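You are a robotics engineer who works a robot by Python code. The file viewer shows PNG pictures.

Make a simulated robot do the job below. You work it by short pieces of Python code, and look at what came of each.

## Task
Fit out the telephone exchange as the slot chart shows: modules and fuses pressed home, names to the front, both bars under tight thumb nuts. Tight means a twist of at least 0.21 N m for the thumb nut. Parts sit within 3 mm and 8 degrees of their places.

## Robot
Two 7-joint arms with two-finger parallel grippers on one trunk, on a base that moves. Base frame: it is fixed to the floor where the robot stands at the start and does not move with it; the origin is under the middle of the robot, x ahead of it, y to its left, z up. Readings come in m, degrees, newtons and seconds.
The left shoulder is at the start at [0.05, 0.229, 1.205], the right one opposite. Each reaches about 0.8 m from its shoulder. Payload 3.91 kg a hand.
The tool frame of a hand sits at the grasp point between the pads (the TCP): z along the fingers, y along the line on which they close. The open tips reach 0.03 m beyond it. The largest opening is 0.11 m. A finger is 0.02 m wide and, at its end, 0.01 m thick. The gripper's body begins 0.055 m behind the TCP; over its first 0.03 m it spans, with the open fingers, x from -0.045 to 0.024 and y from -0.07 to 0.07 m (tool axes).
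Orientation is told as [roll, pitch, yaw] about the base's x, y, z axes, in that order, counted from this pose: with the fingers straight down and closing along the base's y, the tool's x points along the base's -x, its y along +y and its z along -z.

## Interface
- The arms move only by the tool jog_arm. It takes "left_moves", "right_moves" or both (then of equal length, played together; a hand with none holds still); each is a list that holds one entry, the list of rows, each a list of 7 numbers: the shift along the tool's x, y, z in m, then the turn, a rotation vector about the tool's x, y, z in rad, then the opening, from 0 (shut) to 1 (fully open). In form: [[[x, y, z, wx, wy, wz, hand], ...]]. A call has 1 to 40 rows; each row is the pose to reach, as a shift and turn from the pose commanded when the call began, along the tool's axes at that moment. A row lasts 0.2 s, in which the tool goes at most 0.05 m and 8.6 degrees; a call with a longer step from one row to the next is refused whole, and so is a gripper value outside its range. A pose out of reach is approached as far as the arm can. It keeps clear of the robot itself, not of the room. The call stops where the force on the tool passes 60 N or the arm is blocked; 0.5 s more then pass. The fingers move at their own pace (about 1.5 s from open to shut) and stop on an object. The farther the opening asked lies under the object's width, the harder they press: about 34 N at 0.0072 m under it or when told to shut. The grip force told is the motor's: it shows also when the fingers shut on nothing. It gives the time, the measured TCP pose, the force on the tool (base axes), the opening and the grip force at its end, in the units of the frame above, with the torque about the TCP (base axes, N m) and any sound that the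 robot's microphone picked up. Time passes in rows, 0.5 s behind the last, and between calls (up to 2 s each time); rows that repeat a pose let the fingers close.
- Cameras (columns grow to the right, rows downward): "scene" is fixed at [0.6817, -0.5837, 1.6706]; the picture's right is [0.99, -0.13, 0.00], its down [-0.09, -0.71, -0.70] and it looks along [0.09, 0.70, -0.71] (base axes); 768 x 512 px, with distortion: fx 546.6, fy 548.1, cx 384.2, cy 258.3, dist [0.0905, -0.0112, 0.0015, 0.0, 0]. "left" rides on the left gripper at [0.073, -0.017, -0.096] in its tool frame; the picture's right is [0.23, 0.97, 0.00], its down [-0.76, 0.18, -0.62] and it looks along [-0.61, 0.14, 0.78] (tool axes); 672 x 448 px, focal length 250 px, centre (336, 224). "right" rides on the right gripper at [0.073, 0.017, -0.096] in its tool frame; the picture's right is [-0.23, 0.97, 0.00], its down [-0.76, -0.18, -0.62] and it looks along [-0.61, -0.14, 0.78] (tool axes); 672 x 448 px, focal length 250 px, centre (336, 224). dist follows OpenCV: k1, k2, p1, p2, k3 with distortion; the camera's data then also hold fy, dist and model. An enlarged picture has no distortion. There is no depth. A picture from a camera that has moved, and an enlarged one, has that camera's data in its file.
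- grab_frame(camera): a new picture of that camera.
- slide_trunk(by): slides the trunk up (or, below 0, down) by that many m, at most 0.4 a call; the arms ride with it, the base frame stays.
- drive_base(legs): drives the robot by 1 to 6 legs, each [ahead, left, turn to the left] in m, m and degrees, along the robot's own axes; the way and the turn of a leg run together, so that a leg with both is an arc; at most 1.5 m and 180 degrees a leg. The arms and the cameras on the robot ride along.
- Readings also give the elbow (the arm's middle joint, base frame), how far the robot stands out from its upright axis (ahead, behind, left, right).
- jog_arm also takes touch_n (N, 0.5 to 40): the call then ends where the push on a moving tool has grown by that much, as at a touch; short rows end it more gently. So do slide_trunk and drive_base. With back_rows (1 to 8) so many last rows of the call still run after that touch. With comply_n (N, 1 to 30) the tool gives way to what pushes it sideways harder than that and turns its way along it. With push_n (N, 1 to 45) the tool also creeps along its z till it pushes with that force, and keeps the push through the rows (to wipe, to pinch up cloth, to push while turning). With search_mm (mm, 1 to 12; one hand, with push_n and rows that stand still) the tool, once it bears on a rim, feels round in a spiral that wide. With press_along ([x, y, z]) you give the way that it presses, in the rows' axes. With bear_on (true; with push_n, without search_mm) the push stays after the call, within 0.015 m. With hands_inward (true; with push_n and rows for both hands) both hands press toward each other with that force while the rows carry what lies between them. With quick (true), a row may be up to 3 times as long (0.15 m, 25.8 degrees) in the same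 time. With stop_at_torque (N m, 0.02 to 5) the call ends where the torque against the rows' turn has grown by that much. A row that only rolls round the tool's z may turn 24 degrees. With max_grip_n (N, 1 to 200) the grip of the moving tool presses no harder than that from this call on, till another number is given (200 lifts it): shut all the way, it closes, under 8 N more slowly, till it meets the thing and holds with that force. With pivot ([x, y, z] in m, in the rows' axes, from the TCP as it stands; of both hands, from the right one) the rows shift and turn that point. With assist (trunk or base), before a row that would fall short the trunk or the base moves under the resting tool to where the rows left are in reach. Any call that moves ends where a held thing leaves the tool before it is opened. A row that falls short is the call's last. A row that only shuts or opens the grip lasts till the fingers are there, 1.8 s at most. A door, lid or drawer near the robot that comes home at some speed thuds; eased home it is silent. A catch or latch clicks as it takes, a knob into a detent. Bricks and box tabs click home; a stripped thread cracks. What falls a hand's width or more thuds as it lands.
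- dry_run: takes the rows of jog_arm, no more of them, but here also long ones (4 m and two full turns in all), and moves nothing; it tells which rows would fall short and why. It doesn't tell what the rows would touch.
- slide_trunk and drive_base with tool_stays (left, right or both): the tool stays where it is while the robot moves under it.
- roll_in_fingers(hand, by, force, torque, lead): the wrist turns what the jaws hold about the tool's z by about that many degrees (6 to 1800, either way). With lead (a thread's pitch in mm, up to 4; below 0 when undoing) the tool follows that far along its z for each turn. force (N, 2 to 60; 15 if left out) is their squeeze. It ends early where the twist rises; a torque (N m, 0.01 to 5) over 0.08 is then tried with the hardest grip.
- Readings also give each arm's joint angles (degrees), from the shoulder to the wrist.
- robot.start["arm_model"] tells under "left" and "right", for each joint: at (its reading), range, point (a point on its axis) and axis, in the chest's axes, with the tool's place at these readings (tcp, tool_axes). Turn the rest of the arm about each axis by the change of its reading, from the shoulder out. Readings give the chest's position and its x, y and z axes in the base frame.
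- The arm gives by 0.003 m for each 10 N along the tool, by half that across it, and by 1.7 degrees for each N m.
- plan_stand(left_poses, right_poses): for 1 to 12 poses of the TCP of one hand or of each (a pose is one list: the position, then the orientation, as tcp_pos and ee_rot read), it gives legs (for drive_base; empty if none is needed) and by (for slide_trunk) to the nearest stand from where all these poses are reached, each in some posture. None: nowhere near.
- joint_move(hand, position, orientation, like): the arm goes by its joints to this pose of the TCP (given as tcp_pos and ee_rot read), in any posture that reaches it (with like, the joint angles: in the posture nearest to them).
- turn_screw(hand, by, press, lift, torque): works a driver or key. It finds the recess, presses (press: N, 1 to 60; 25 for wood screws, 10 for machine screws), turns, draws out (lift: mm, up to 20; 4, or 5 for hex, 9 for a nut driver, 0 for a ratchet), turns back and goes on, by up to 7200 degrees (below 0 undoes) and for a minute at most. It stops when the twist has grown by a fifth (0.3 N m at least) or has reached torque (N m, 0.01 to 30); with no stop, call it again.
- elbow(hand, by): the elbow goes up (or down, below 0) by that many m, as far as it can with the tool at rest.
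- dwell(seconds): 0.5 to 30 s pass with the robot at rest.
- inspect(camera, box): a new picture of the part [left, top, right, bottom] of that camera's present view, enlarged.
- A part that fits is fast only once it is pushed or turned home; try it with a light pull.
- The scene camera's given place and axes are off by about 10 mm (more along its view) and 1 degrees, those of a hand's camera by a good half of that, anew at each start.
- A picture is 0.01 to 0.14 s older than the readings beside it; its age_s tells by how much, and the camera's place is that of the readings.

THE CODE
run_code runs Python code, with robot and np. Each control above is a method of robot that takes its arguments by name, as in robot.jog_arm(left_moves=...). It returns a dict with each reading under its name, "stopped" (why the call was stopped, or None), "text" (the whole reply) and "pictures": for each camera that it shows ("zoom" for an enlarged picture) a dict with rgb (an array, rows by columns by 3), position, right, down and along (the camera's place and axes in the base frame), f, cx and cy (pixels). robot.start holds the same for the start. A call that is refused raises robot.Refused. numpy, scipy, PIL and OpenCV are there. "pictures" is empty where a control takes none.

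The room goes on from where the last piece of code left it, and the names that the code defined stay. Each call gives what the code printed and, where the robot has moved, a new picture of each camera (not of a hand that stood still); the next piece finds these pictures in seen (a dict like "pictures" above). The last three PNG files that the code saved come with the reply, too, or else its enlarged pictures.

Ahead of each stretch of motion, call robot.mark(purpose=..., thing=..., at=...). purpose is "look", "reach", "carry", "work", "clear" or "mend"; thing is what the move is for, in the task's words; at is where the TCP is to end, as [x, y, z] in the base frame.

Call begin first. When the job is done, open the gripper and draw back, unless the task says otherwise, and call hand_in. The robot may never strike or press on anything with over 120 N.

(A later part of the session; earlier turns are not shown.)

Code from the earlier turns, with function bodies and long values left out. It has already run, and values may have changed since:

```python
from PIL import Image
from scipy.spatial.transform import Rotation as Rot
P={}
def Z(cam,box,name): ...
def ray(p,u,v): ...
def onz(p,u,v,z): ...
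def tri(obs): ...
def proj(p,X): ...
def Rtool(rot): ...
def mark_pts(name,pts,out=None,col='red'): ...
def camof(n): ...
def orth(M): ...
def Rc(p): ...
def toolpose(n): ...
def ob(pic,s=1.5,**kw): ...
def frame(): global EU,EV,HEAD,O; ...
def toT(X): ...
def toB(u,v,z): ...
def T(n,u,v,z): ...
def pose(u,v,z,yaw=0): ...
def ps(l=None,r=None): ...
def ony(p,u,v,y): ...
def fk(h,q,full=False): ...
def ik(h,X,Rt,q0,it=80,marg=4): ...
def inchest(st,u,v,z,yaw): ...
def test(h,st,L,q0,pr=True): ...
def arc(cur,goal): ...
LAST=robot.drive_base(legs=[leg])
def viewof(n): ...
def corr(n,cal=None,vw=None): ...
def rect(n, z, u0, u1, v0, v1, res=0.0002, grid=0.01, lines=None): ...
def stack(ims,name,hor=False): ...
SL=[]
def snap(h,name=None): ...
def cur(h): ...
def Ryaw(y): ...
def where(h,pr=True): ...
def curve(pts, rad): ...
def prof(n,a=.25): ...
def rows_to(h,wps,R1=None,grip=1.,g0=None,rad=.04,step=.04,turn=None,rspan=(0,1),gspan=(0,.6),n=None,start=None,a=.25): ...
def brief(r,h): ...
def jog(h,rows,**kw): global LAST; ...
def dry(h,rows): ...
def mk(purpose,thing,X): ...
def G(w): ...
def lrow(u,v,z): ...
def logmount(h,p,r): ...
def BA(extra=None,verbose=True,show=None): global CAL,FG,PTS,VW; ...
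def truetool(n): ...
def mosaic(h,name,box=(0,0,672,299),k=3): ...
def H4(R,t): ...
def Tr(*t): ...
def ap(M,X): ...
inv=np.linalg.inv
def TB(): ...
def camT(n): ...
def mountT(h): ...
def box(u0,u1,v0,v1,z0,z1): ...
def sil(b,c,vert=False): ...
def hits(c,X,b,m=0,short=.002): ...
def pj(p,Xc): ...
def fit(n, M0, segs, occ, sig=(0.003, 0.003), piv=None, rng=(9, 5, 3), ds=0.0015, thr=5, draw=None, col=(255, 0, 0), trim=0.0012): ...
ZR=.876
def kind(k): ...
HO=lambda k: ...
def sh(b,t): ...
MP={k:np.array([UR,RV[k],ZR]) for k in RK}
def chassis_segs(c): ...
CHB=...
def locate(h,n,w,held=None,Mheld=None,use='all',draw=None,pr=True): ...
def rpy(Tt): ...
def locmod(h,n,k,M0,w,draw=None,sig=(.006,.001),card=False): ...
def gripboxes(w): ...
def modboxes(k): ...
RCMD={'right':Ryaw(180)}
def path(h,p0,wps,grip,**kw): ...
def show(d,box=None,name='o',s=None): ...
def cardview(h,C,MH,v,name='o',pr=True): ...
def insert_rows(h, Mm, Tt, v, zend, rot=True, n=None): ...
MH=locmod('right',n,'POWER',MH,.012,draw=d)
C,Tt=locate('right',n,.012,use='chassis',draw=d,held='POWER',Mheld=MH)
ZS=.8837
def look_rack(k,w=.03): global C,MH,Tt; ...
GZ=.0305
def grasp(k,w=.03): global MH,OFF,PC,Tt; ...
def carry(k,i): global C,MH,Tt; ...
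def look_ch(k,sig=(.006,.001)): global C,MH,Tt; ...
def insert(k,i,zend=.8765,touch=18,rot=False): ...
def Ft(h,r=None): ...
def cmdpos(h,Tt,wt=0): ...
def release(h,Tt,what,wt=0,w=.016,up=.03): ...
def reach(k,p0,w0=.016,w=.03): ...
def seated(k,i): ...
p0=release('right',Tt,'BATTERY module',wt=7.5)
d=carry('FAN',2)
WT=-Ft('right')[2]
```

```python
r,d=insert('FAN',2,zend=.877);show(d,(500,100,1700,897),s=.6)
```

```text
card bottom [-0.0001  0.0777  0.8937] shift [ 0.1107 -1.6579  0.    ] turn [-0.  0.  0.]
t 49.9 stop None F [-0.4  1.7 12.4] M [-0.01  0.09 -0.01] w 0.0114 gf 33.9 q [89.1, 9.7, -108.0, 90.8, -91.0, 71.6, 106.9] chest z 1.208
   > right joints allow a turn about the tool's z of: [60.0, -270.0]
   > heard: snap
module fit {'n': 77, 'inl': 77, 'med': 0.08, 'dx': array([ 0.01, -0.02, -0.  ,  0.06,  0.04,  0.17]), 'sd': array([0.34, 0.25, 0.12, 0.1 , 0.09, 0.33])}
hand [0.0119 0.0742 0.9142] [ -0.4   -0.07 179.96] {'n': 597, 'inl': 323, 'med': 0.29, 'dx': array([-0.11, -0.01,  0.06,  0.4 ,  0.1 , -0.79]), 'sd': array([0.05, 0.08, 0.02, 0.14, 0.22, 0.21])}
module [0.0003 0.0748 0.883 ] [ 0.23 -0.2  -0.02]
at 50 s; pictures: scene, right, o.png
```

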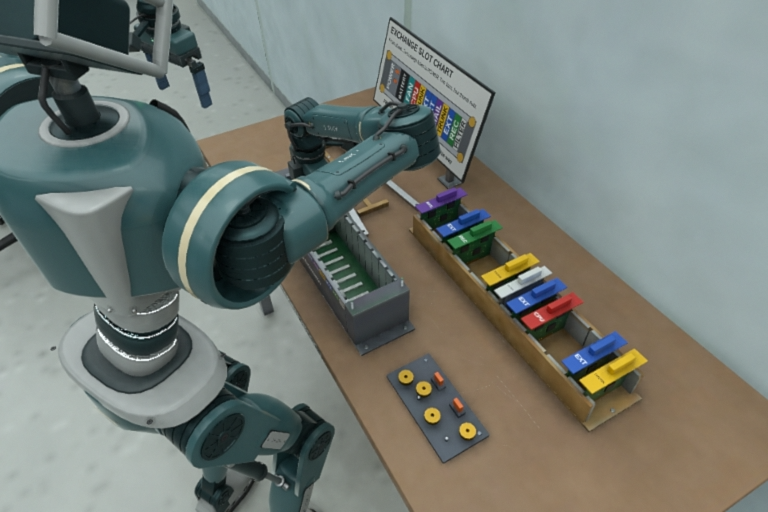

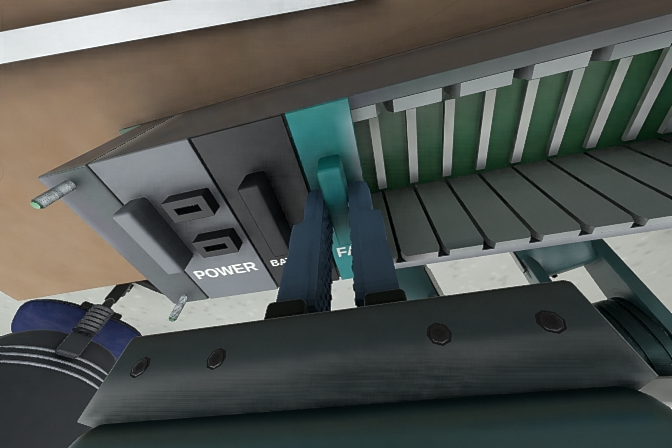

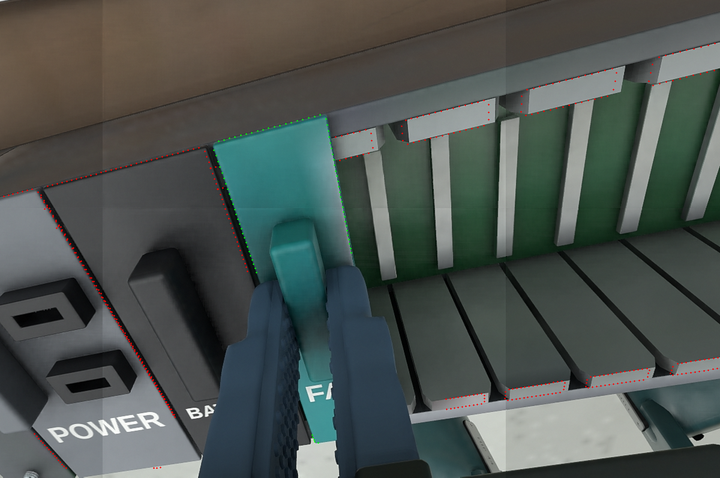

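```python
def locate(h,n,w,held=None,Mheld=None,use='all',draw=None,pr=True):
    C=camT(n);c=C[:3,3];segs=[];bs=list(CHB)
    for k,t in MP.items():
        if k==held: continue
        mb=[sh(b,t) for b in modboxes(k)];bs+=mb
        inch=t[0]<.1
        if use=='all' or (use=='rack' and not inch): segs+=sil(mb[0],c)
        elif use=='chassis+' and inch: segs+=[s for s in sil(mb[0],c) if s[0][2]>t[2]-.001 or abs(s[0][1]-s[1][1])>.01]
    if use!='rack': segs+=chassis_segs(c)
    best=None
    for du,dv,dz in[(0,0,0),(0,.0015,0),(0,-.0015,0),(.0015,0,0),(-.0015,0,0),(0,0,-.002)]:
        C0=Tr(du,dv,dz)@C
        occ=[(C0,bs,-.0006),(mountT(h),gripboxes(w),.001)]
        if held: occ.append((inv(Mheld),modboxes(held),.001))
        M,info=fit(n,inv(C0),segs,occ,sig=(.002,.002),rng=(7,4,3))
        if best is None or info['inl']/info['n']>best[1]['inl']/best[1]['n']: best=(M,info,occ)
    M,info=fit(n,best[0],segs,best[2],sig=(.001,.001),rng=(3,),draw=draw)
    C2=inv(M);Tt=C2@inv(mountT(h))
    if pr: print('hand',Tt[:3,3],rpy(Tt),'inl',info['inl'],'/',info['n'],'med',info['med'],'vs reading',((C2-C)[:3,3]*1000).round(1))
    return C2,Tt
C,Tt=locate('right','rc',.012,use='chassis+',held='FAN',Mheld=MH);print((C@MH)[:3,3])
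def fetch(k,i):
    global WT
    d=look_rack(k)
    assert np.abs(Tt[:3,3]-MP[k]-HO(k)-[0,0,GZ]).max()<.006
    grasp(k);d=carry(k,i);WT=-Ft('right')[2];show(d,(500,100,1500,897),s=.6);cardview('right',C,MH,SL[i],'cv')
seated('FAN',2)
p0=release('right',Tt,'FAN module',wt=WT)
reach('CPU',p0);fetch('CPU',3)
```

```text
hand [0.0122 0.0756 0.9142] [ -0.49  -0.03 179.72] inl 367 / 505 med 0.42 vs reading [-0.2  0.8  0.9]
[0.0006 0.0763 0.8831]
t 50.9 stop None F [0.  0.  0.3] M [-0.02  0.02 -0.03] w 0.0164 gf 0.0 q [89.3, 9.8, -108.0, 91.2, -91.1, 71.7, 107.1] chest z 1.2079
   > right joints allow a turn about the tool's z of: [60.0, -270.0]
t 55.4 stop None F [-0.1  0.5  0.6] M [ 0.01  0.01 -0.03] w 0.0297 gf 0.0 q [90.8, 70.6, -112.7, 72.4, -83.0, 69.2, 25.9] chest z 1.2081
   > right joints allow a turn about the tool's z of: [140.0, -190.0]
hand [ 0.2779 -0.4079  0.9066] [   0.15   -0.1  -179.94] inl 687 / 780 med 0.43 vs reading [ 1.5  0.6 -2. ]
module fit {'n': 140, 'inl': 134, 'med': 0.07, 'dx': array([ 0.  , -0.03, -0.02, -0.43,  0.16, -0.46]), 'sd': array([0.17, 0.13, 0.06, 0.11, 0.06, 0.25])}
module [-0.0004  0.0002 -0.0005] [ 0.   -0.03 -0.02]
grasp shift [-1.  -0.8 -0.1]
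t 56.3 stop None F [-0.4 -0.2 -0.1] M [-0.03 -0.02  0.01] w 0.0115 gf 34.0 q [90.8, 70.9, -112.7, 72.9, -83.2, 69.2, 26.1] chest z 1.2081
   > right joints allow a turn about the tool's z of: [140.0, -190.0]
t 60.7 stop None F [-0.  -0.6 -1.6] M [-0.01  0.02  0.03] w 0.0115 gf 34.1 q [100.6, 16.7, -103.4, 101.3, -81.9, 78.1, 108.0] chest z 1.2049
   > right joints allow a turn about the tool's z of: [90.0, -280.0]
module fit {'n': 79, 'inl': 79, 'med': 0.19, 'dx': array([ 0.02,  0.01,  0.07,  0.6 , -0.08,  1.55]), 'sd': array([0.34, 0.33, 0.12, 0.11, 0.1 , 0.45])}
hand [0.0113 0.0436 1.0069] [ -0.21  -0.01 179.98] inl 643 / 742 med 0.24 vs reading [ 0.9 -1.2  0.4]
module [-0.      0.0437  0.9774] [ 0.39 -0.11 -0.02]
at 61 s; pictures: scene, right, o.png, cv.png
```

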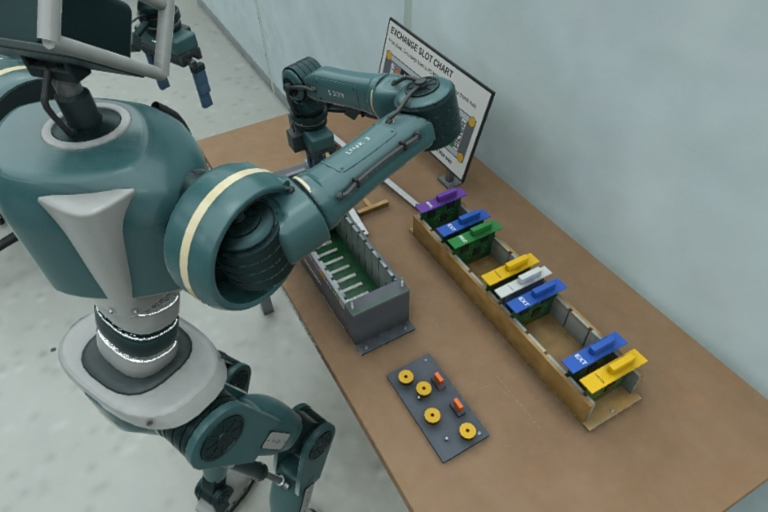

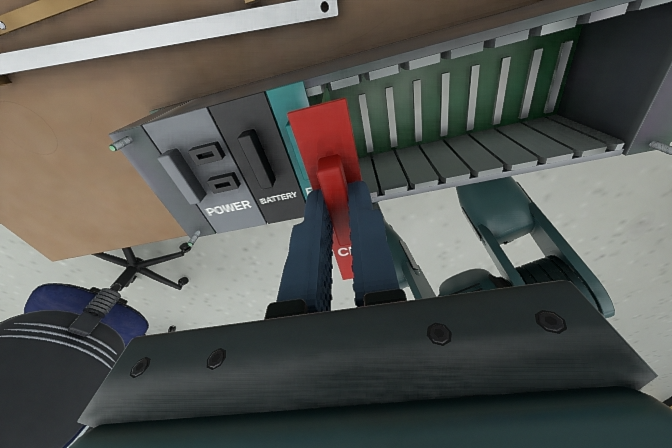

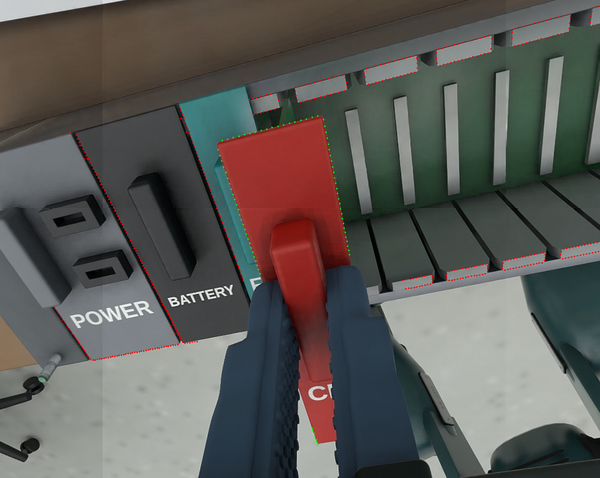

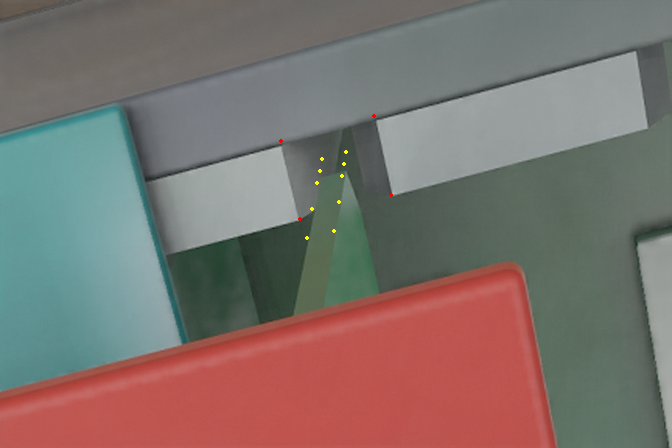

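```python
def put(k,i):
    r,d=insert(k,i,zend=.877);m=(C@MH)[:3,3]
    assert 'snap' in r['text'] and m[2]<.8848 and abs(m[1]-SL[i])<.002,'not seated'
    seated(k,i)
    return release('right',Tt,kind(k)+' module',wt=WT)
p0=put('CPU',3);reach('TRUNKa',p0);fetch('TRUNKa',4)
```

```text
card bottom [0.0001 0.0443 0.8944] shift [-0.1207  0.6939  0.    ] turn [-0.  0.  0.]
t 65.1 stop None F [ 0.9 -0.4 12.5] M [-0.1   0.07 -0.06] w 0.0115 gf 34.1 q [91.7, 14.3, -110.7, 97.9, -91.2, 69.7, 109.0] chest z 1.2046
   > right joints allow a turn about the tool's z of: [60.0, -280.0]
   > heard: snap
module fit {'n': 79, 'inl': 75, 'med': 0.21, 'dx': array([-0.  ,  0.02,  0.01, -0.02, -0.06,  0.19]), 'sd': array([0.34, 0.32, 0.12, 0.11, 0.09, 0.41])}
hand [0.0112 0.0447 0.9139] [ -0.29   0.06 179.9 ] inl 456 / 557 med 0.33 vs reading [ 0.6 -1.  -0.9]
module [-0.0001  0.0448  0.8846] [ 0.46 -0.16 -0.09]
t 65.7 stop None F [ 0.5  0.3 -0.6] M [-0.03  0.04  0.  ] w 0.0164 gf 0.1 q [91.7, 14.3, -110.7, 98.0, -91.2, 69.7, 109.1] chest z 1.2051
   > right joints allow a turn about the tool's z of: [60.0, -280.0]
t 69.2 stop None F [ 0.1 -0.4  0.7] M [ 0.01 -0.01 -0.06] w 0.0303 gf 0.0 q [90.8, 58.7, -112.6, 76.0, -83.9, 68.9, 41.4] chest z 1.2068
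   > right joints allow a turn about the tool's z of: [130.0, -210.0]
hand [ 0.2768 -0.2886  0.9056] [  -0.17   -0.13 -179.92] inl 548 / 644 med 0.42 vs reading [ 0.9  1.3 -1.4]
module fit {'n': 125, 'inl': 98, 'med': 0.22, 'dx': array([ 0.  , -0.14, -0.06, -0.31,  0.05, -0.27]), 'sd': array([0.17, 0.15, 0.07, 0.11, 0.09, 0.31])}
module [-0.0003  0.0001 -0.0003] [ 0.   -0.14 -0.06]
grasp shift [ 0.2 -0.2  0.9]
t 70.2 stop None F [-0.5 -1.7  0.2] M [ 0.01 -0.01  0.01] w 0.0114 gf 34.1 q [90.9, 58.7, -112.5, 75.9, -83.8, 69.0, 41.2] chest z 1.2068
   > right joints allow a turn about the tool's z of: [130.0, -210.0]
t 73.8 stop None F [ 0.4 -0.5 -0.9] M [0.02 0.01 0.01] w 0.0113 gf 34.2 q [103.6, 21.3, -106.5, 107.3, -81.1, 75.3, 108.4] chest z 1.2034
   > right joints allow a turn about the tool's z of: [90.0, -280.0]
module fit {'n': 79, 'inl': 79, 'med': 0.06, 'dx': array([ 0.01, -0.01,  0.06, -0.24,  0.04,  1.08]), 'sd': array([0.34, 0.32, 0.12, 0.11, 0.09, 0.43])}
hand [0.012  0.015  1.0064] [  -0.41   -0.11 -179.93] inl 702 / 796 med 0.24 vs reading [ 0.1 -0.3 -0.1]
module [-0.0003  0.0152  0.9767] [ 0.24 -0.17 -0.02]
at 74 s; pictures: scene, right, o.png, cv.png
```

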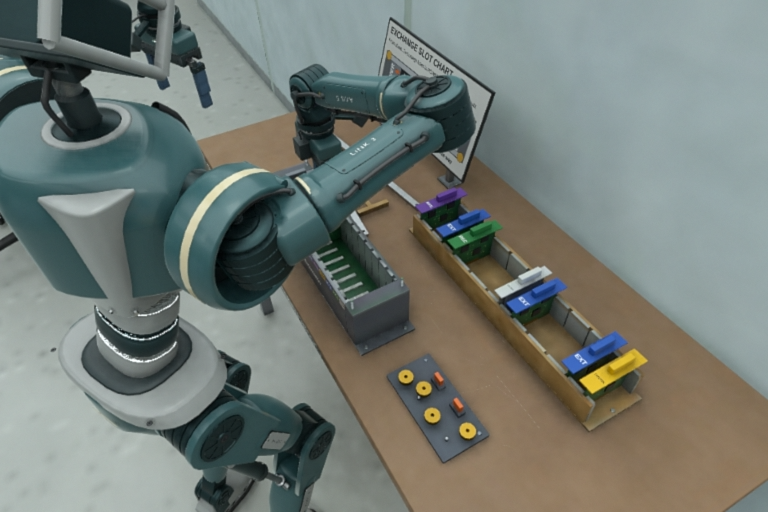

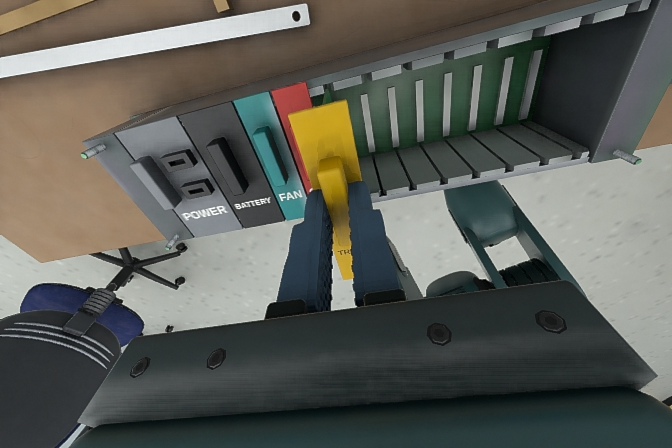

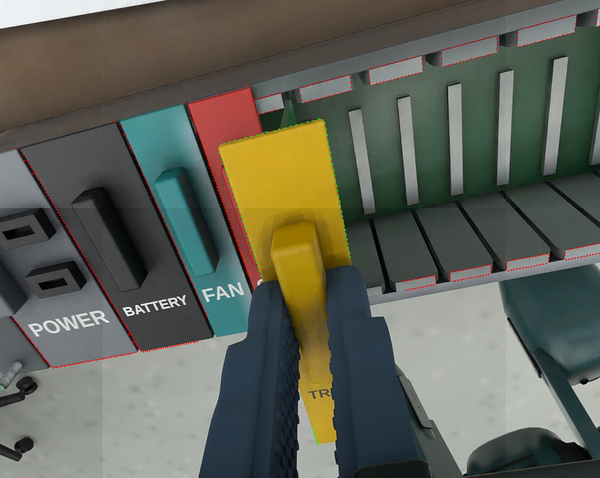

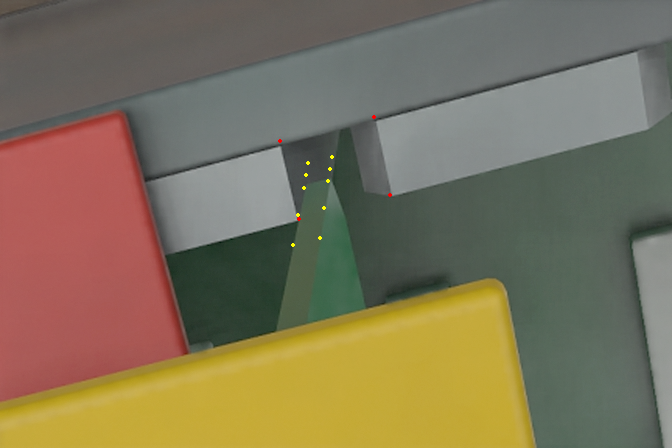

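```python
def put(k,i):
    r,d=insert(k,i,zend=.877);m=(C@MH)[:3,3];show(d,(500,100,1500,897),name='seat',s=.5)
    assert 'snap' in r['text'] and m[2]<.8852 and abs(m[1]-SL[i])<.002,'not seated'
    seated(k,i)
    return release('right',Tt,kind(k)+' module',wt=WT)
p0=put('TRUNKa',4);reach('EXTa',p0);fetch('EXTa',5)
```

```text
card bottom [-0.      0.0155  0.8937] shift [ 0.0103 -0.5302  0.    ] turn [-0.  0.  0.]
t 78.2 stop None F [-0.5  0.5 14.2] M [-0.16  0.12 -0.06] w 0.0113 gf 34.0 q [93.8, 19.2, -113.0, 104.2, -91.8, 67.8, 110.0] chest z 1.2033
   > right joints allow a turn about the tool's z of: [60.0, -280.0]
   > heard: snap
module fit {'n': 77, 'inl': 77, 'med': 0.13, 'dx': array([0.01, 0.02, 0.04, 0.03, 0.05, 0.13]), 'sd': array([0.34, 0.32, 0.12, 0.11, 0.09, 0.41])}
hand [0.0122 0.0145 0.9142] [ -0.45  -0.03 179.98] inl 355 / 474 med 0.24 vs reading [-0.5  0.1 -0.3]
module [0.     0.0148 0.8846] [ 0.29 -0.23 -0.07]
t 78.9 stop None F [ 0.8 -0.1 -0.4] M [0. 0. 0.] w 0.0164 gf 0.0 q [93.8, 19.3, -113.1, 104.6, -92.0, 67.8, 110.4] chest z 1.2047
   > right joints allow a turn about the tool's z of: [60.0, -280.0]
t 81.8 stop None F [-0.5  0.2 -0.3] M [-0.02 -0.03  0.  ] w 0.0292 gf 0.2 q [89.1, 36.5, -110.4, 65.8, -81.9, 70.6, 53.4] chest z 1.205
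   > right joints allow a turn about the tool's z of: [120.0, -220.0]
hand [ 0.2771 -0.1302  0.9047] [  -0.05    0.02 -179.88] inl 326 / 368 med 0.3 vs reading [ 0.6  0.1 -2.8]
module fit {'n': 124, 'inl': 103, 'med': 0.15, 'dx': array([-0.  , -0.09, -0.06, -0.36,  0.08, -0.32]), 'sd': array([0.17, 0.14, 0.07, 0.11, 0.08, 0.28])}
module [-0.0004  0.0001 -0.0003] [-0.   -0.09 -0.06]
grasp shift [-0.1 -0.5  1.8]
t 82.4 stop None F [0.  0.3 0.2] M [-0.   -0.03  0.01] w 0.0114 gf 34.1 q [89.2, 36.6, -110.3, 66.0, -82.0, 70.7, 53.5] chest z 1.2046
   > right joints allow a turn about the tool's z of: [120.0, -220.0]
t 85.4 stop None F [-0.  -1.3 -1.2] M [-0.02 -0.02 -0.04] w 0.0112 gf 33.7 q [105.3, 26.4, -108.2, 113.3, -81.6, 74.6, 108.8] chest z 1.2071
   > right joints allow a turn about the tool's z of: [90.0, -280.0]
module fit {'n': 79, 'inl': 79, 'med': 0.21, 'dx': array([ 0.02,  0.02,  0.1 ,  0.2 , -0.04,  0.79]), 'sd': array([0.34, 0.33, 0.12, 0.11, 0.1 , 0.45])}
hand [ 0.0114 -0.0161  1.0092] [  -0.16    0.06 -179.83] inl 689 / 782 med 0.3 vs reading [-0.2 -0.5 -0.3]
module [-0.0004 -0.0161  0.9791] [ 0.13 -0.11  0.08]
at 85 s; pictures: scene, right, seat.png, o.png, cv.png
```

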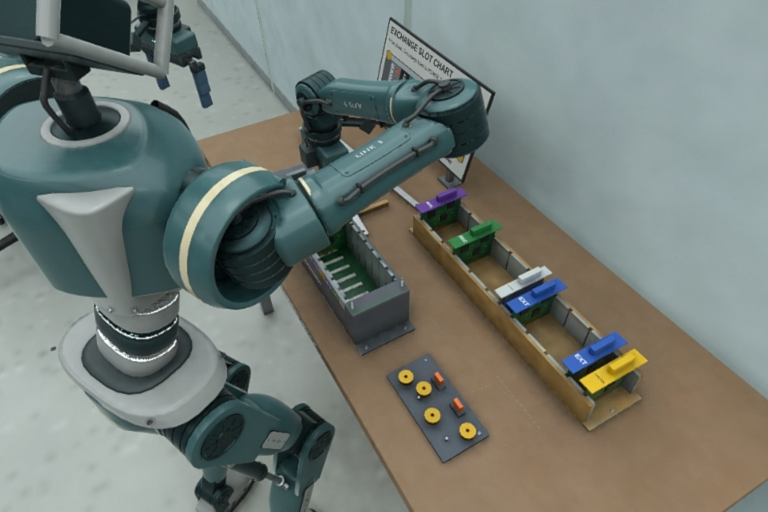

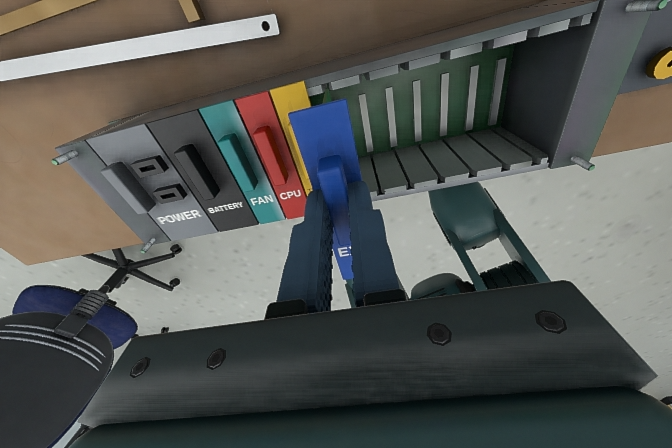

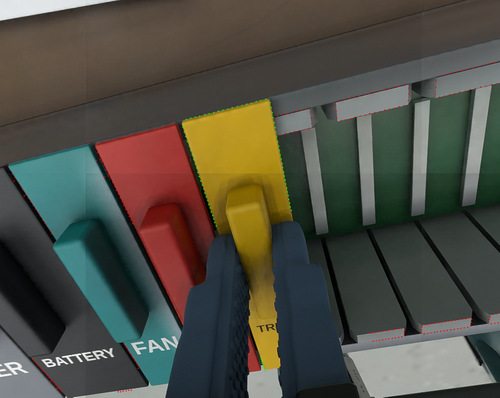

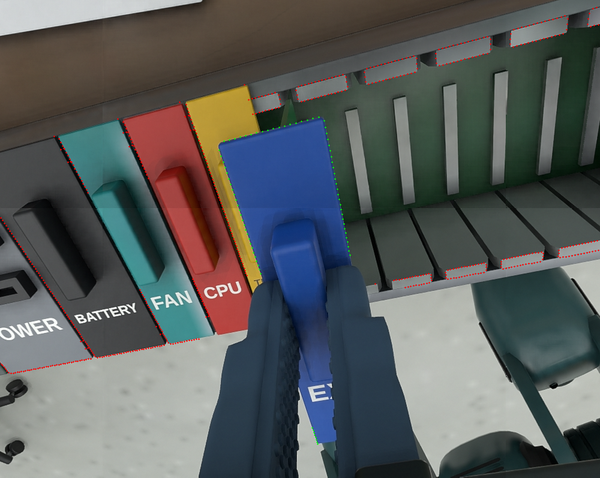

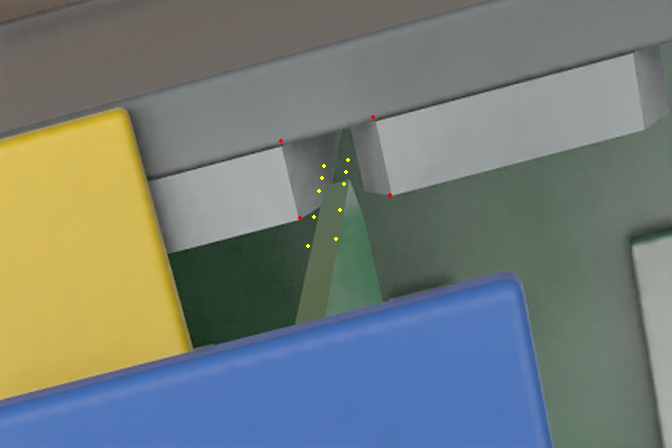

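```python
def fetch(k,i):
    global WT
    d=look_rack(k)
    assert np.abs(Tt[:3,3]-MP[k]-HO(k)-[0,0,GZ]).max()<.006
    grasp(k);d=carry(k,i);WT=-Ft('right')[2];show(d,(500,100,1500,897),s=.56);cardview('right',C,MH,SL[i],'cv')
    stack([Image.open('o.png'),Image.open('cv.png').crop((150,0,550,448))],'o',hor=True)
    import os
    for f in('cv.png','seat.png'):
        if os.path.exists(f): os.remove(f)
p0=put('EXTa',5);reach('EXTb',p0);fetch('EXTb',6)
```

```text
card bottom [-0.0002 -0.0159  0.8961] shift [0.208  0.8773 0.    ] turn [-0.  0. -0.]
t 90.3 stop stopped in row 7 (right hand): the force on the tool changed by as much as was asked; the commanded pose now lies on the row's line, as far along as the tool got F [-0.7 -1.6  0.4] M [ 0.02  0.02 -0.04] w 0.0112 gf 34.2 q [95.3, 23.5, -115.5, 109.7, -93.5, 66.4, 111.2] chest z 1.2065
   > right joints allow a turn about the tool's z of: [60.0, -280.0]
   > heard: snap
   > stopped in row 7 (right hand): the force on the tool changed by as much as was asked; the commanded pose now lies on the row's line, as far along as the tool got
module fit {'n': 79, 'inl': 79, 'med': 0.15, 'dx': array([ 0.  ,  0.03,  0.06, -0.04,  0.  , -0.01]), 'sd': array([0.34, 0.32, 0.12, 0.11, 0.09, 0.42])}
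hand [ 0.0123 -0.0151  0.9144] [ -0.16   0.15 179.98] inl 459 / 575 med 0.34 vs reading [ 0.6  0.2 -0.9]
module [ 0.0005 -0.0151  0.8844] [ 0.13 -0.17 -0.04]
t 91.4 stop None F [-0.5  1.1 -0.2] M [0.03 0.02 0.01] w 0.0163 gf 0.1 q [95.3, 23.5, -115.5, 109.8, -93.5, 66.4, 111.3] chest z 1.2067
   > right joints allow a turn about the tool's z of: [60.0, -280.0]
t 95.1 stop None F [ 0.7 -0.4 -0.3] M [-0.01  0.02  0.  ] w 0.0296 gf 0.1 q [93.6, 66.2, -117.7, 74.3, -81.7, 66.9, 31.4] chest z 1.213
   > right joints allow a turn about the tool's z of: [140.0, -200.0]
hand [ 0.2778 -0.3664  0.9062] [   0.      0.1  -179.82] inl 365 / 407 med 0.17 vs reading [ 1.1  0.5 -1.6]
module fit {'n': 124, 'inl': 100, 'med': 0.35, 'dx': array([ 0.  , -0.17, -0.07, -0.66,  0.09, -0.18]), 'sd': array([0.17, 0.15, 0.07, 0.12, 0.08, 0.32])}
module [-0.0007  0.0001 -0.0002] [ 0.   -0.17 -0.07]
grasp shift [-1.1 -0.3  0.3]
t 96.2 stop None F [ 0.1 -0.2 -0.5] M [ 0.03  0.01 -0.03] w 0.0115 gf 34.4 q [93.4, 66.3, -117.5, 74.1, -81.2, 67.0, 30.9] chest z 1.2129
   > right joints allow a turn about the tool's z of: [140.0, -200.0]
t 100.0 stop None F [-0.2 -0.2 -0.8] M [ 0.   -0.07  0.01] w 0.011 gf 33.9 q [104.8, 32.2, -108.9, 118.5, -84.1, 74.6, 108.9] chest z 1.2126
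   > right joints allow a turn about the tool's z of: [60.0, -280.0]
module fit {'n': 79, 'inl': 69, 'med': 0.18, 'dx': array([ 0.01, -0.06,  0.24, -0.33, -0.09,  1.74]), 'sd': array([0.34, 0.33, 0.12, 0.12, 0.1 , 0.45])}
hand [ 0.0126 -0.0467  1.0081] [  -0.19   -0.03 -179.9 ] inl 819 / 940 med 0.4 vs reading [ 0.3  0.6 -0. ]
module [ 0.0002 -0.0467  0.9791] [ 0.2  -0.1   0.09]
at 100 s; pictures: scene, right, o.png
```

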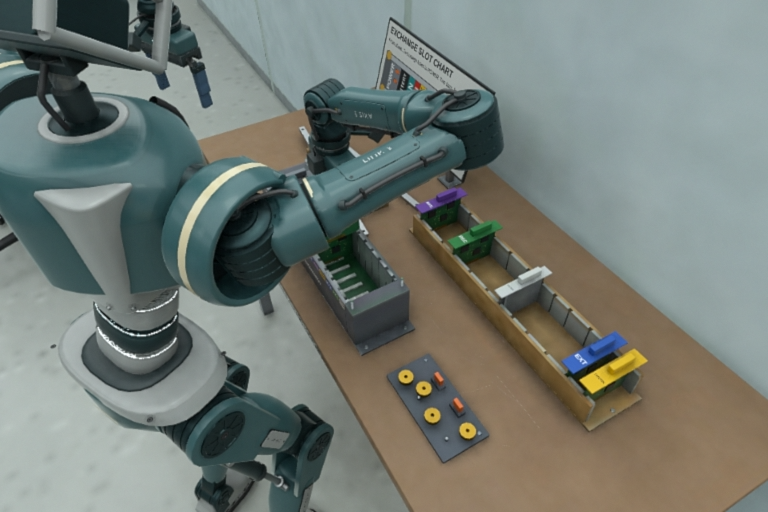

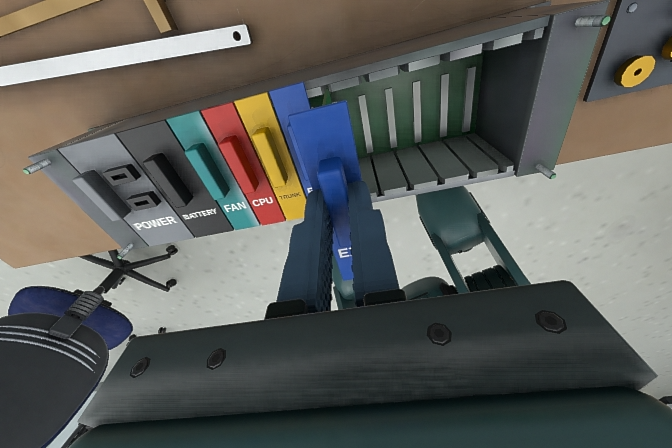

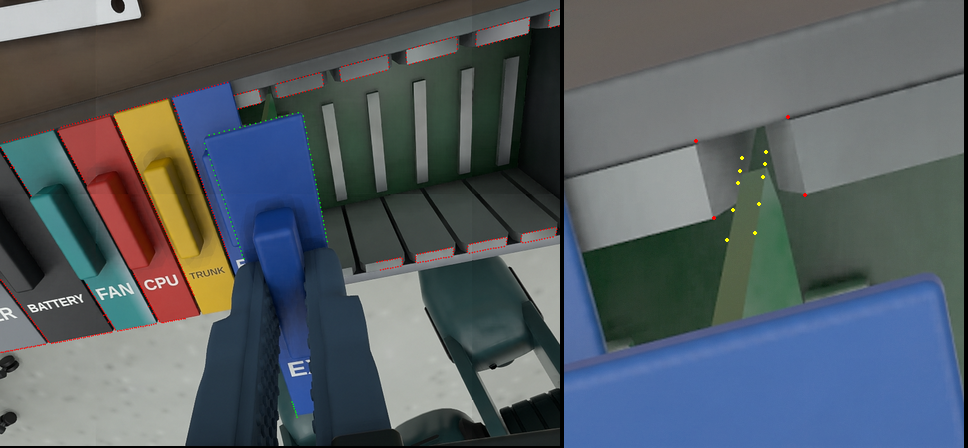

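```python
p0=put('EXTb',6);reach('MAIL',p0);fetch('MAIL',7)
```

```text
card bottom [ 0.0003 -0.0464  0.8961] shift [-0.3213  1.3998  0.    ] turn [-0.  0. -0.]
t 104.8 stop stopped in row 7 (right hand): the force on the tool changed by as much as was asked; the commanded pose now lies on the row's line, as far along as the tool got F [-1.  -3.2  1.1] M [0.   0.   0.02] w 0.011 gf 34.0 q [94.0, 28.9, -115.9, 114.2, -96.8, 66.9, 111.2] chest z 1.2133
   > right joints allow a turn about the tool's z of: [60.0, -280.0]
   > heard: snap
   > stopped in row 7 (right hand): the force on the tool changed by as much as was asked; the commanded pose now lies on the row's line, as far along as the tool got
module fit {'n': 78, 'inl': 76, 'med': 0.11, 'dx': array([-0.01,  0.03,  0.02, -0.35,  0.  , -0.2 ]), 'sd': array([0.34, 0.32, 0.12, 0.11, 0.09, 0.42])}
hand [ 0.0123 -0.0449  0.9137] [   0.03   -0.07 -179.93] inl 450 / 569 med 0.29 vs reading [ 0.4  0.3 -0.4]
module [-0.0005 -0.045   0.8845] [-0.02 -0.02  0.08]
t 105.7 stop None F [0.2 0.3 0.4] M [ 0.05 -0.01  0.  ] w 0.0164 gf 0.1 q [94.0, 29.0, -115.9, 114.2, -96.8, 67.0, 111.3] chest z 1.2136
   > right joints allow a turn about the tool's z of: [60.0, -280.0]
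t 108.3 stop None F [-0.1 -0.8  0.4] M [ 0.01  0.02 -0.03] w 0.0299 gf 0.1 q [85.8, 21.1, -108.0, 49.8, -79.8, 72.8, 53.0] chest z 1.2128
   > right joints allow a turn about the tool's z of: [120.0, -220.0]
hand [ 0.2776 -0.0453  0.9085] [  -0.07   -0.29 -179.84] inl 161 / 282 med 0.11 vs reading [ 0.3  1.9 -0.9]
module fit {'n': 124, 'inl': 122, 'med': 0.06, 'dx': array([ 0.  , -0.04,  0.03,  0.07, -0.03,  0.13]), 'sd': array([0.17, 0.13, 0.06, 0.1 , 0.06, 0.25])}
module [ 0.0001 -0.      0.0001] [ 0.   -0.04  0.03]
grasp shift [-0.2  0.4 -2. ]
t 109.0 stop None F [-0.3 -0.6 -0.1] M [ 0.02  0.   -0.04] w 0.0113 gf 33.7 q [85.8, 21.1, -108.3, 50.2, -80.3, 72.3, 53.6] chest z 1.2128
   > right joints allow a turn about the tool's z of: [120.0, -220.0]
t 111.8 stop None F [-0.  -0.1 -0.8] M [ 0.    0.01 -0.02] w 0.0111 gf 33.5 q [104.7, 37.5, -109.6, 123.2, -85.7, 74.9, 108.5] chest z 1.2138
   > right joints allow a turn about the tool's z of: [60.0, -280.0]
module fit {'n': 79, 'inl': 77, 'med': 0.15, 'dx': array([ 0.02,  0.01,  0.02,  0.28, -0.03,  1.93]), 'sd': array([0.34, 0.33, 0.12, 0.11, 0.1 , 0.43])}
hand [ 0.0113 -0.0746  1.0063] [  -0.13   -0.21 -179.86] inl 768 / 874 med 0.24 vs reading [ 1.4 -0.7 -1.1]
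module [-0.0004 -0.0746  0.9779] [ 0.08 -0.11  0.03]
at 112 s; pictures: scene, right, o.png
```

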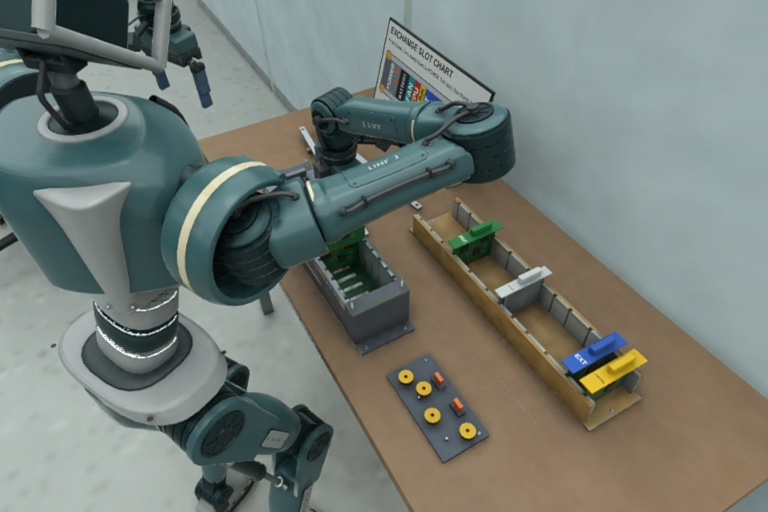

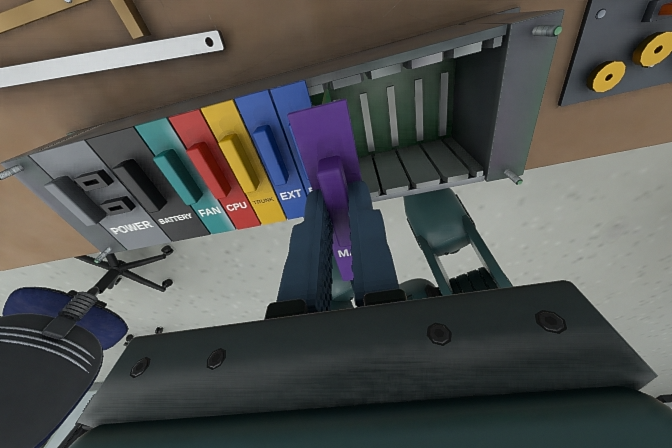

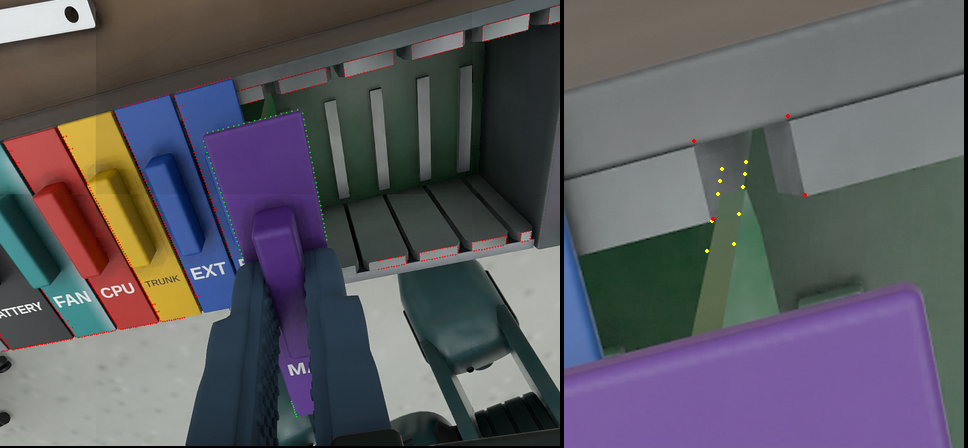

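```python
p0=put('MAIL',7);reach('TRUNKb',p0);fetch('TRUNKb',8)
```

```text
card bottom [-0.0002 -0.0745  0.8949] shift [ 0.2495 -0.5362  0.    ] turn [-0.  0. -0.]
t 116.9 stop stopped in row 7 (right hand): the force on the tool changed by as much as was asked; the commanded pose now lies on the row's line, as far along as the tool got F [-1.5 -1.2  0.2] M [ 0.04 -0.15 -0.06] w 0.0111 gf 34.3 q [94.2, 34.6, -117.1, 119.4, -99.7, 66.9, 111.3] chest z 1.2134
   > right joints allow a turn about the tool's z of: [60.0, -280.0]
   > heard: snap
   > stopped in row 7 (right hand): the force on the tool changed by as much as was asked; the commanded pose now lies on the row's line, as far along as the tool got
module fit {'n': 77, 'inl': 65, 'med': 0.18, 'dx': array([ 0.01,  0.05,  0.02,  0.21,  0.01, -0.21]), 'sd': array([0.34, 0.32, 0.12, 0.11, 0.09, 0.45])}
hand [ 0.0119 -0.075   0.9132] [ -0.12   0.21 179.88] inl 402 / 506 med 0.33 vs reading [ 0.9  0.  -1.2]
module [ 0.0006 -0.075   0.8844] [ 0.08 -0.48 -0.21]
t 117.6 stop None F [ 0.   0.  -0.4] M [-0.02 -0.   -0.01] w 0.0163 gf 0.1 q [94.2, 34.5, -117.1, 119.5, -99.8, 66.9, 111.6] chest z 1.2136
   > right joints allow a turn about the tool's z of: [60.0, -280.0]
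t 122.1 stop None F [ 0.5 -0.2 -0.3] M [ 0.   -0.02 -0.04] w 0.0301 gf 0.0 q [91.7, 75.2, -121.3, 53.0, -70.7, 66.9, -0.9] chest z 1.2158
   > right joints allow a turn about the tool's z of: [170.0, -170.0]
hand [ 0.2767 -0.5544  0.9057] [   0.16    0.05 -179.95] inl 213 / 254 med 0.21 vs reading [ 1.5  0.7 -1.9]
module fit {'n': 125, 'inl': 101, 'med': 0.19, 'dx': array([-0.01, -0.11, -0.  , -0.23,  0.02, -0.01]), 'sd': array([0.17, 0.15, 0.07, 0.1 , 0.08, 0.29])}
module [-0.0002  0.     -0.    ] [-0.01 -0.11 -0.  ]
grasp shift [ 0.3 -0.4  0.8]
t 123.0 stop None F [-0.3 -0.1  0.1] M [ 0.01 -0.   -0.02] w 0.0115 gf 34.0 q [91.9, 75.4, -121.3, 53.1, -70.8, 67.0, -1.0] chest z 1.2161
   > right joints allow a turn about the tool's z of: [170.0, -170.0]
t 127.4 stop None F [-0.6 -0.1 -1.2] M [-0.02 -0.02 -0.01] w 0.0111 gf 33.8 q [107.6, 43.3, -112.9, 127.8, -86.3, 73.9, 106.8] chest z 1.2129
   > right joints allow a turn about the tool's z of: [70.0, -280.0]
module fit {'n': 79, 'inl': 79, 'med': 0.11, 'dx': array([ 0.02,  0.03,  0.  ,  0.37, -0.15,  0.61]), 'sd': array([0.34, 0.33, 0.12, 0.11, 0.09, 0.43])}
hand [ 0.013  -0.1056  1.0071] [  -0.15   -0.08 -179.99] inl 830 / 935 med 0.34 vs reading [1.  0.9 0.2]
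module [ 0.0013 -0.1055  0.9772] [ 0.32  0.04 -0.04]
at 127 s; pictures: scene, right, o.png
```

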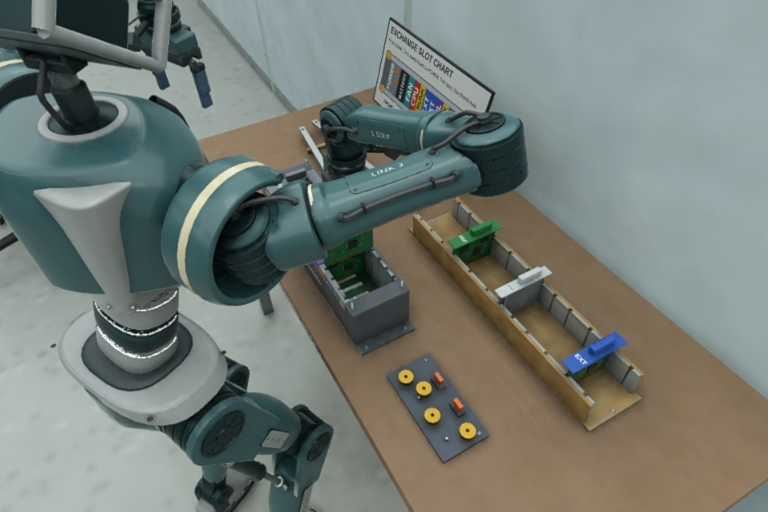

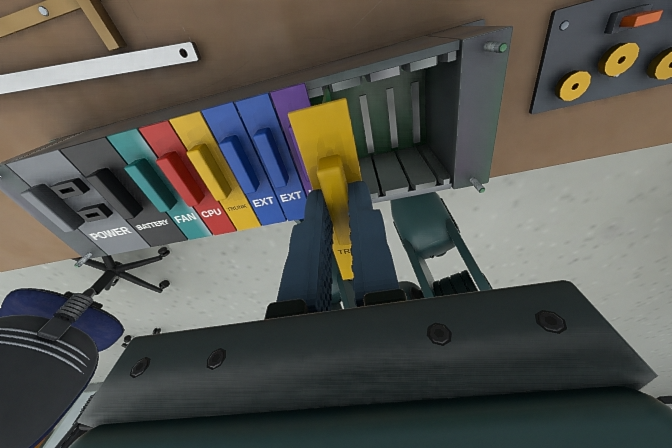

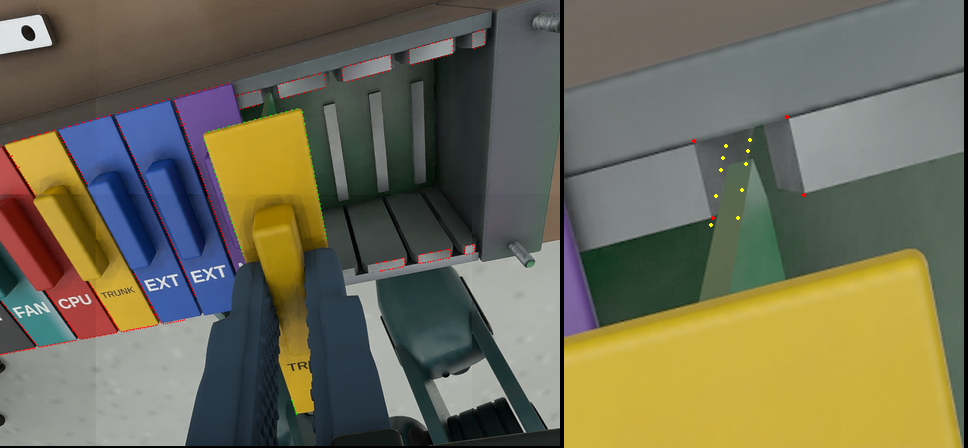

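```python
p0=put('TRUNKb',8);reach('EXTc',p0);fetch('EXTc',9)
```

```text
card bottom [ 0.0012 -0.1051  0.8942] shift [-1.2008  0.0674  0.    ] turn [-0. -0.  0.]
t 132.3 stop stopped in row 7 (right hand): the force on the tool changed by as much as was asked; the commanded pose now lies on the row's line, as far along as the tool got F [-0.2  0.1  0.8] M [ 0.04 -0.08 -0.01] w 0.0111 gf 33.8 q [98.0, 39.5, -121.1, 124.3, -100.1, 65.2, 110.8] chest z 1.2097
   > right joints allow a turn about the tool's z of: [60.0, -280.0]
   > heard: snap
   > stopped in row 7 (right hand): the force on the tool changed by as much as was asked; the commanded pose now lies on the row's line, as far along as the tool got
module fit {'n': 79, 'inl': 78, 'med': 0.08, 'dx': array([-0.01,  0.02,  0.05,  0.01, -0.04, -0.01]), 'sd': array([0.34, 0.32, 0.12, 0.1 , 0.09, 0.41])}
hand [ 0.0115 -0.1049  0.9147] [ -0.14   0.28 179.82] inl 372 / 463 med 0.29 vs reading [-0.3  0.9  0.5]
module [-0.     -0.1049  0.8847] [ 0.3  -0.3  -0.18]
t 133.0 stop None F [-0.6  0.2 -0.2] M [-0.   -0.03  0.01] w 0.0161 gf 0.1 q [98.0, 39.7, -121.2, 124.5, -100.3, 65.2, 111.0] chest z 1.2099
   > right joints allow a turn about the tool's z of: [60.0, -280.0]
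t 136.9 stop None F [-0.3 -0.6  0.1] M [-0.02  0.04  0.  ] w 0.0299 gf 0.0 q [93.3, 75.8, -119.4, 61.1, -75.8, 67.5, 7.7] chest z 1.2111
   > right joints allow a turn about the tool's z of: [160.0, -180.0]
hand [ 0.2769 -0.5138  0.9068] [   0.02    0.14 -179.98] inl 176 / 222 med 0.2 vs reading [ 1.8  2.8 -1. ]
module fit {'n': 124, 'inl': 121, 'med': 0.35, 'dx': array([-0.  , -0.17, -0.06,  0.05, -0.09,  0.18]), 'sd': array([0.17, 0.14, 0.07, 0.11, 0.07, 0.28])}
module [ 0.     -0.0001  0.0001] [-0.   -0.17 -0.06]
grasp shift [ 0.4  0.9 -0.3]
t 137.6 stop None F [ 0.3 -1.   0.3] M [-0.03  0.    0.02] w 0.0114 gf 33.8 q [93.2, 75.4, -119.4, 60.9, -75.7, 67.4, 7.9] chest z 1.2111
   > right joints allow a turn about the tool's z of: [160.0, -180.0]
t 141.6 stop None F [-0.1 -0.4 -2. ] M [0.   0.   0.02] w 0.011 gf 33.9 q [109.8, 49.8, -114.1, 132.4, -86.4, 75.0, 105.0] chest z 1.2084
   > right joints allow a turn about the tool's z of: [70.0, -270.0]
module fit {'n': 77, 'inl': 77, 'med': 0.14, 'dx': array([ 0.02, -0.01,  0.07, -0.16, -0.11,  2.07]), 'sd': array([0.34, 0.32, 0.12, 0.11, 0.1 , 0.43])}
hand [ 0.0101 -0.1356  1.008 ] [ -0.22  -0.07 179.99] inl 714 / 761 med 0.3 vs reading [ 0.7 -0.1  0.2]
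module [-0.0022 -0.1356  0.9797] [ 0.25  0.03 -0.02]
at 142 s; pictures: scene, right, o.png
```

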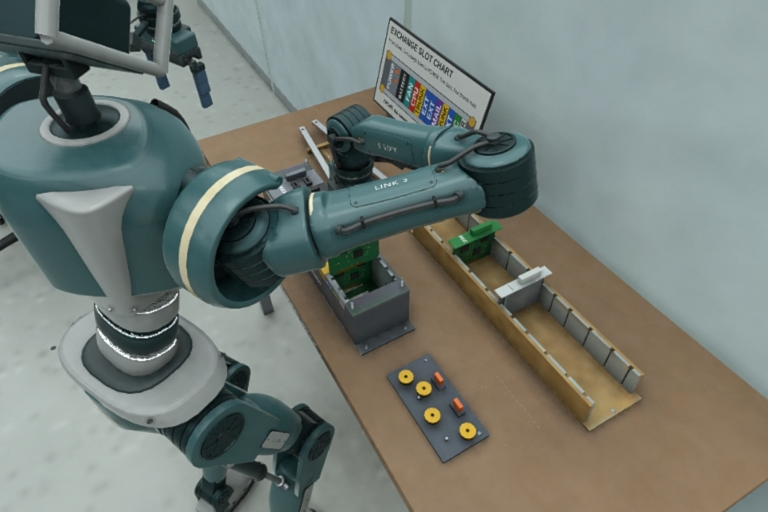

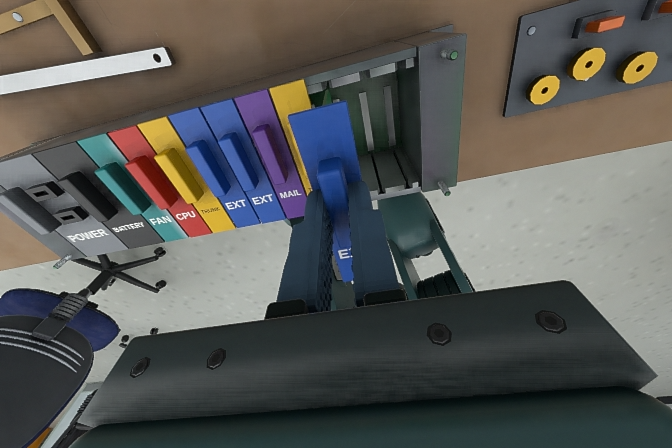

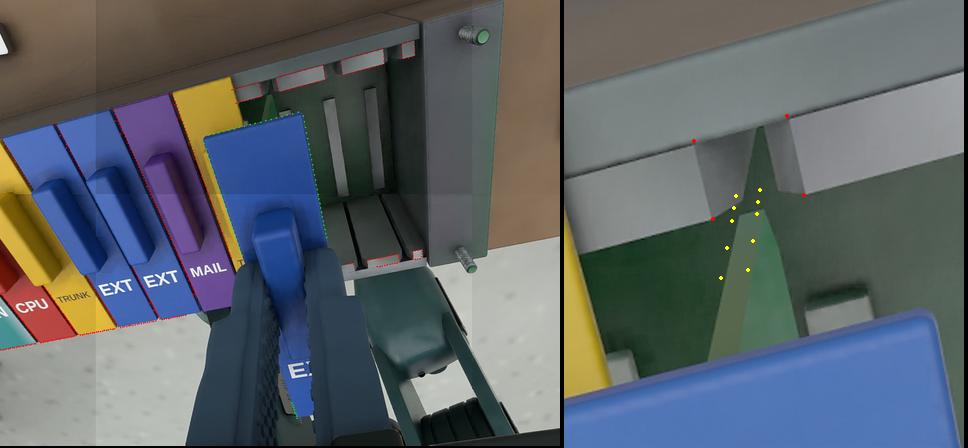

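```python
p0=put('EXTc',9);reach('REC',p0);fetch('REC',10)
```

```text
card bottom [-0.0022 -0.1352  0.8967] shift [2.2329 0.1908 0.    ] turn [-0. -0.  0.]
t 146.6 stop stopped in row 7 (right hand): the force on the tool changed by as much as was asked; the commanded pose now lies on the row's line, as far along as the tool got F [-1.6 -3.3  0.3] M [-0.11 -0.08  0.01] w 0.011 gf 33.9 q [96.7, 46.1, -121.3, 127.5, -103.1, 66.5, 108.5] chest z 1.2097
   > right joints allow a turn about the tool's z of: [60.0, -280.0]
   > heard: snap
   > stopped in row 7 (right hand): the force on the tool changed by as much as was asked; the commanded pose now lies on the row's line, as far along as the tool got
module fit {'n': 78, 'inl': 69, 'med': 0.15, 'dx': array([-0.01,  0.01,  0.09, -0.05, -0.01, -0.09]), 'sd': array([0.34, 0.32, 0.12, 0.11, 0.09, 0.45])}
hand [ 0.0128 -0.1348  0.9129] [ -0.04   0.18 179.88] inl 249 / 284 med 0.34 vs reading [ 1.4  1.4 -0.5]
module [ 0.0006 -0.1349  0.8845] [ 0.06 -0.21 -0.04]
t 147.4 stop None F [-0.1 -0.6 -0.7] M [ 0.01 -0.    0.  ] w 0.0159 gf 0.0 q [96.6, 45.9, -121.2, 127.3, -103.1, 66.5, 108.5] chest z 1.2099
   > right joints allow a turn about the tool's z of: [60.0, -280.0]
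t 150.0 stop None F [-0.6  0.1  0.3] M [0.02 0.01 0.  ] w 0.0301 gf 0.0 q [91.1, 42.2, -114.8, 69.8, -80.3, 67.8, 51.0] chest z 1.2099
   > right joints allow a turn about the tool's z of: [120.0, -220.0]
hand [ 0.2762 -0.1722  0.9059] [  -0.13   -0.13 -179.96] inl 194 / 240 med 0.31 vs reading [ 0.9  0.9 -2.3]
module fit {'n': 126, 'inl': 126, 'med': 0.41, 'dx': array([ 0.  , -0.2 , -0.04, -0.68,  0.04, -0.22]), 'sd': array([0.17, 0.14, 0.07, 0.1 , 0.06, 0.28])}
module [-0.0007  0.     -0.0003] [ 0.   -0.2  -0.04]
grasp shift [ 0.4 -0.6  0.6]
t 151.0 stop None F [-0.3 -0.1  0. ] M [-0.   -0.01 -0.02] w 0.0114 gf 33.8 q [91.1, 42.1, -114.7, 69.5, -80.2, 67.9, 50.7] chest z 1.2099
   > right joints allow a turn about the tool's z of: [120.0, -220.0]
t 153.8 stop None F [ 1.1 -0.6 -1.2] M [ 0.03 -0.04  0.03] w 0.0111 gf 33.6 q [109.2, 57.1, -115.5, 135.3, -89.2, 76.1, 101.2] chest z 1.215
   > right joints allow a turn about the tool's z of: [70.0, -270.0]
module fit {'n': 79, 'inl': 76, 'med': 0.08, 'dx': array([ 0.02,  0.  ,  0.1 , -0.79, -0.1 ,  0.66]), 'sd': array([0.34, 0.33, 0.12, 0.12, 0.09, 0.43])}
hand [ 0.014  -0.1665  1.0074] [  -0.12   -0.17 -179.96] inl 598 / 640 med 0.23 vs reading [2.  1.2 1.1]
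module [ 0.0011 -0.1666  0.9773] [ 0.01 -0.15  0.05]
at 154 s; pictures: scene, right, o.png
```

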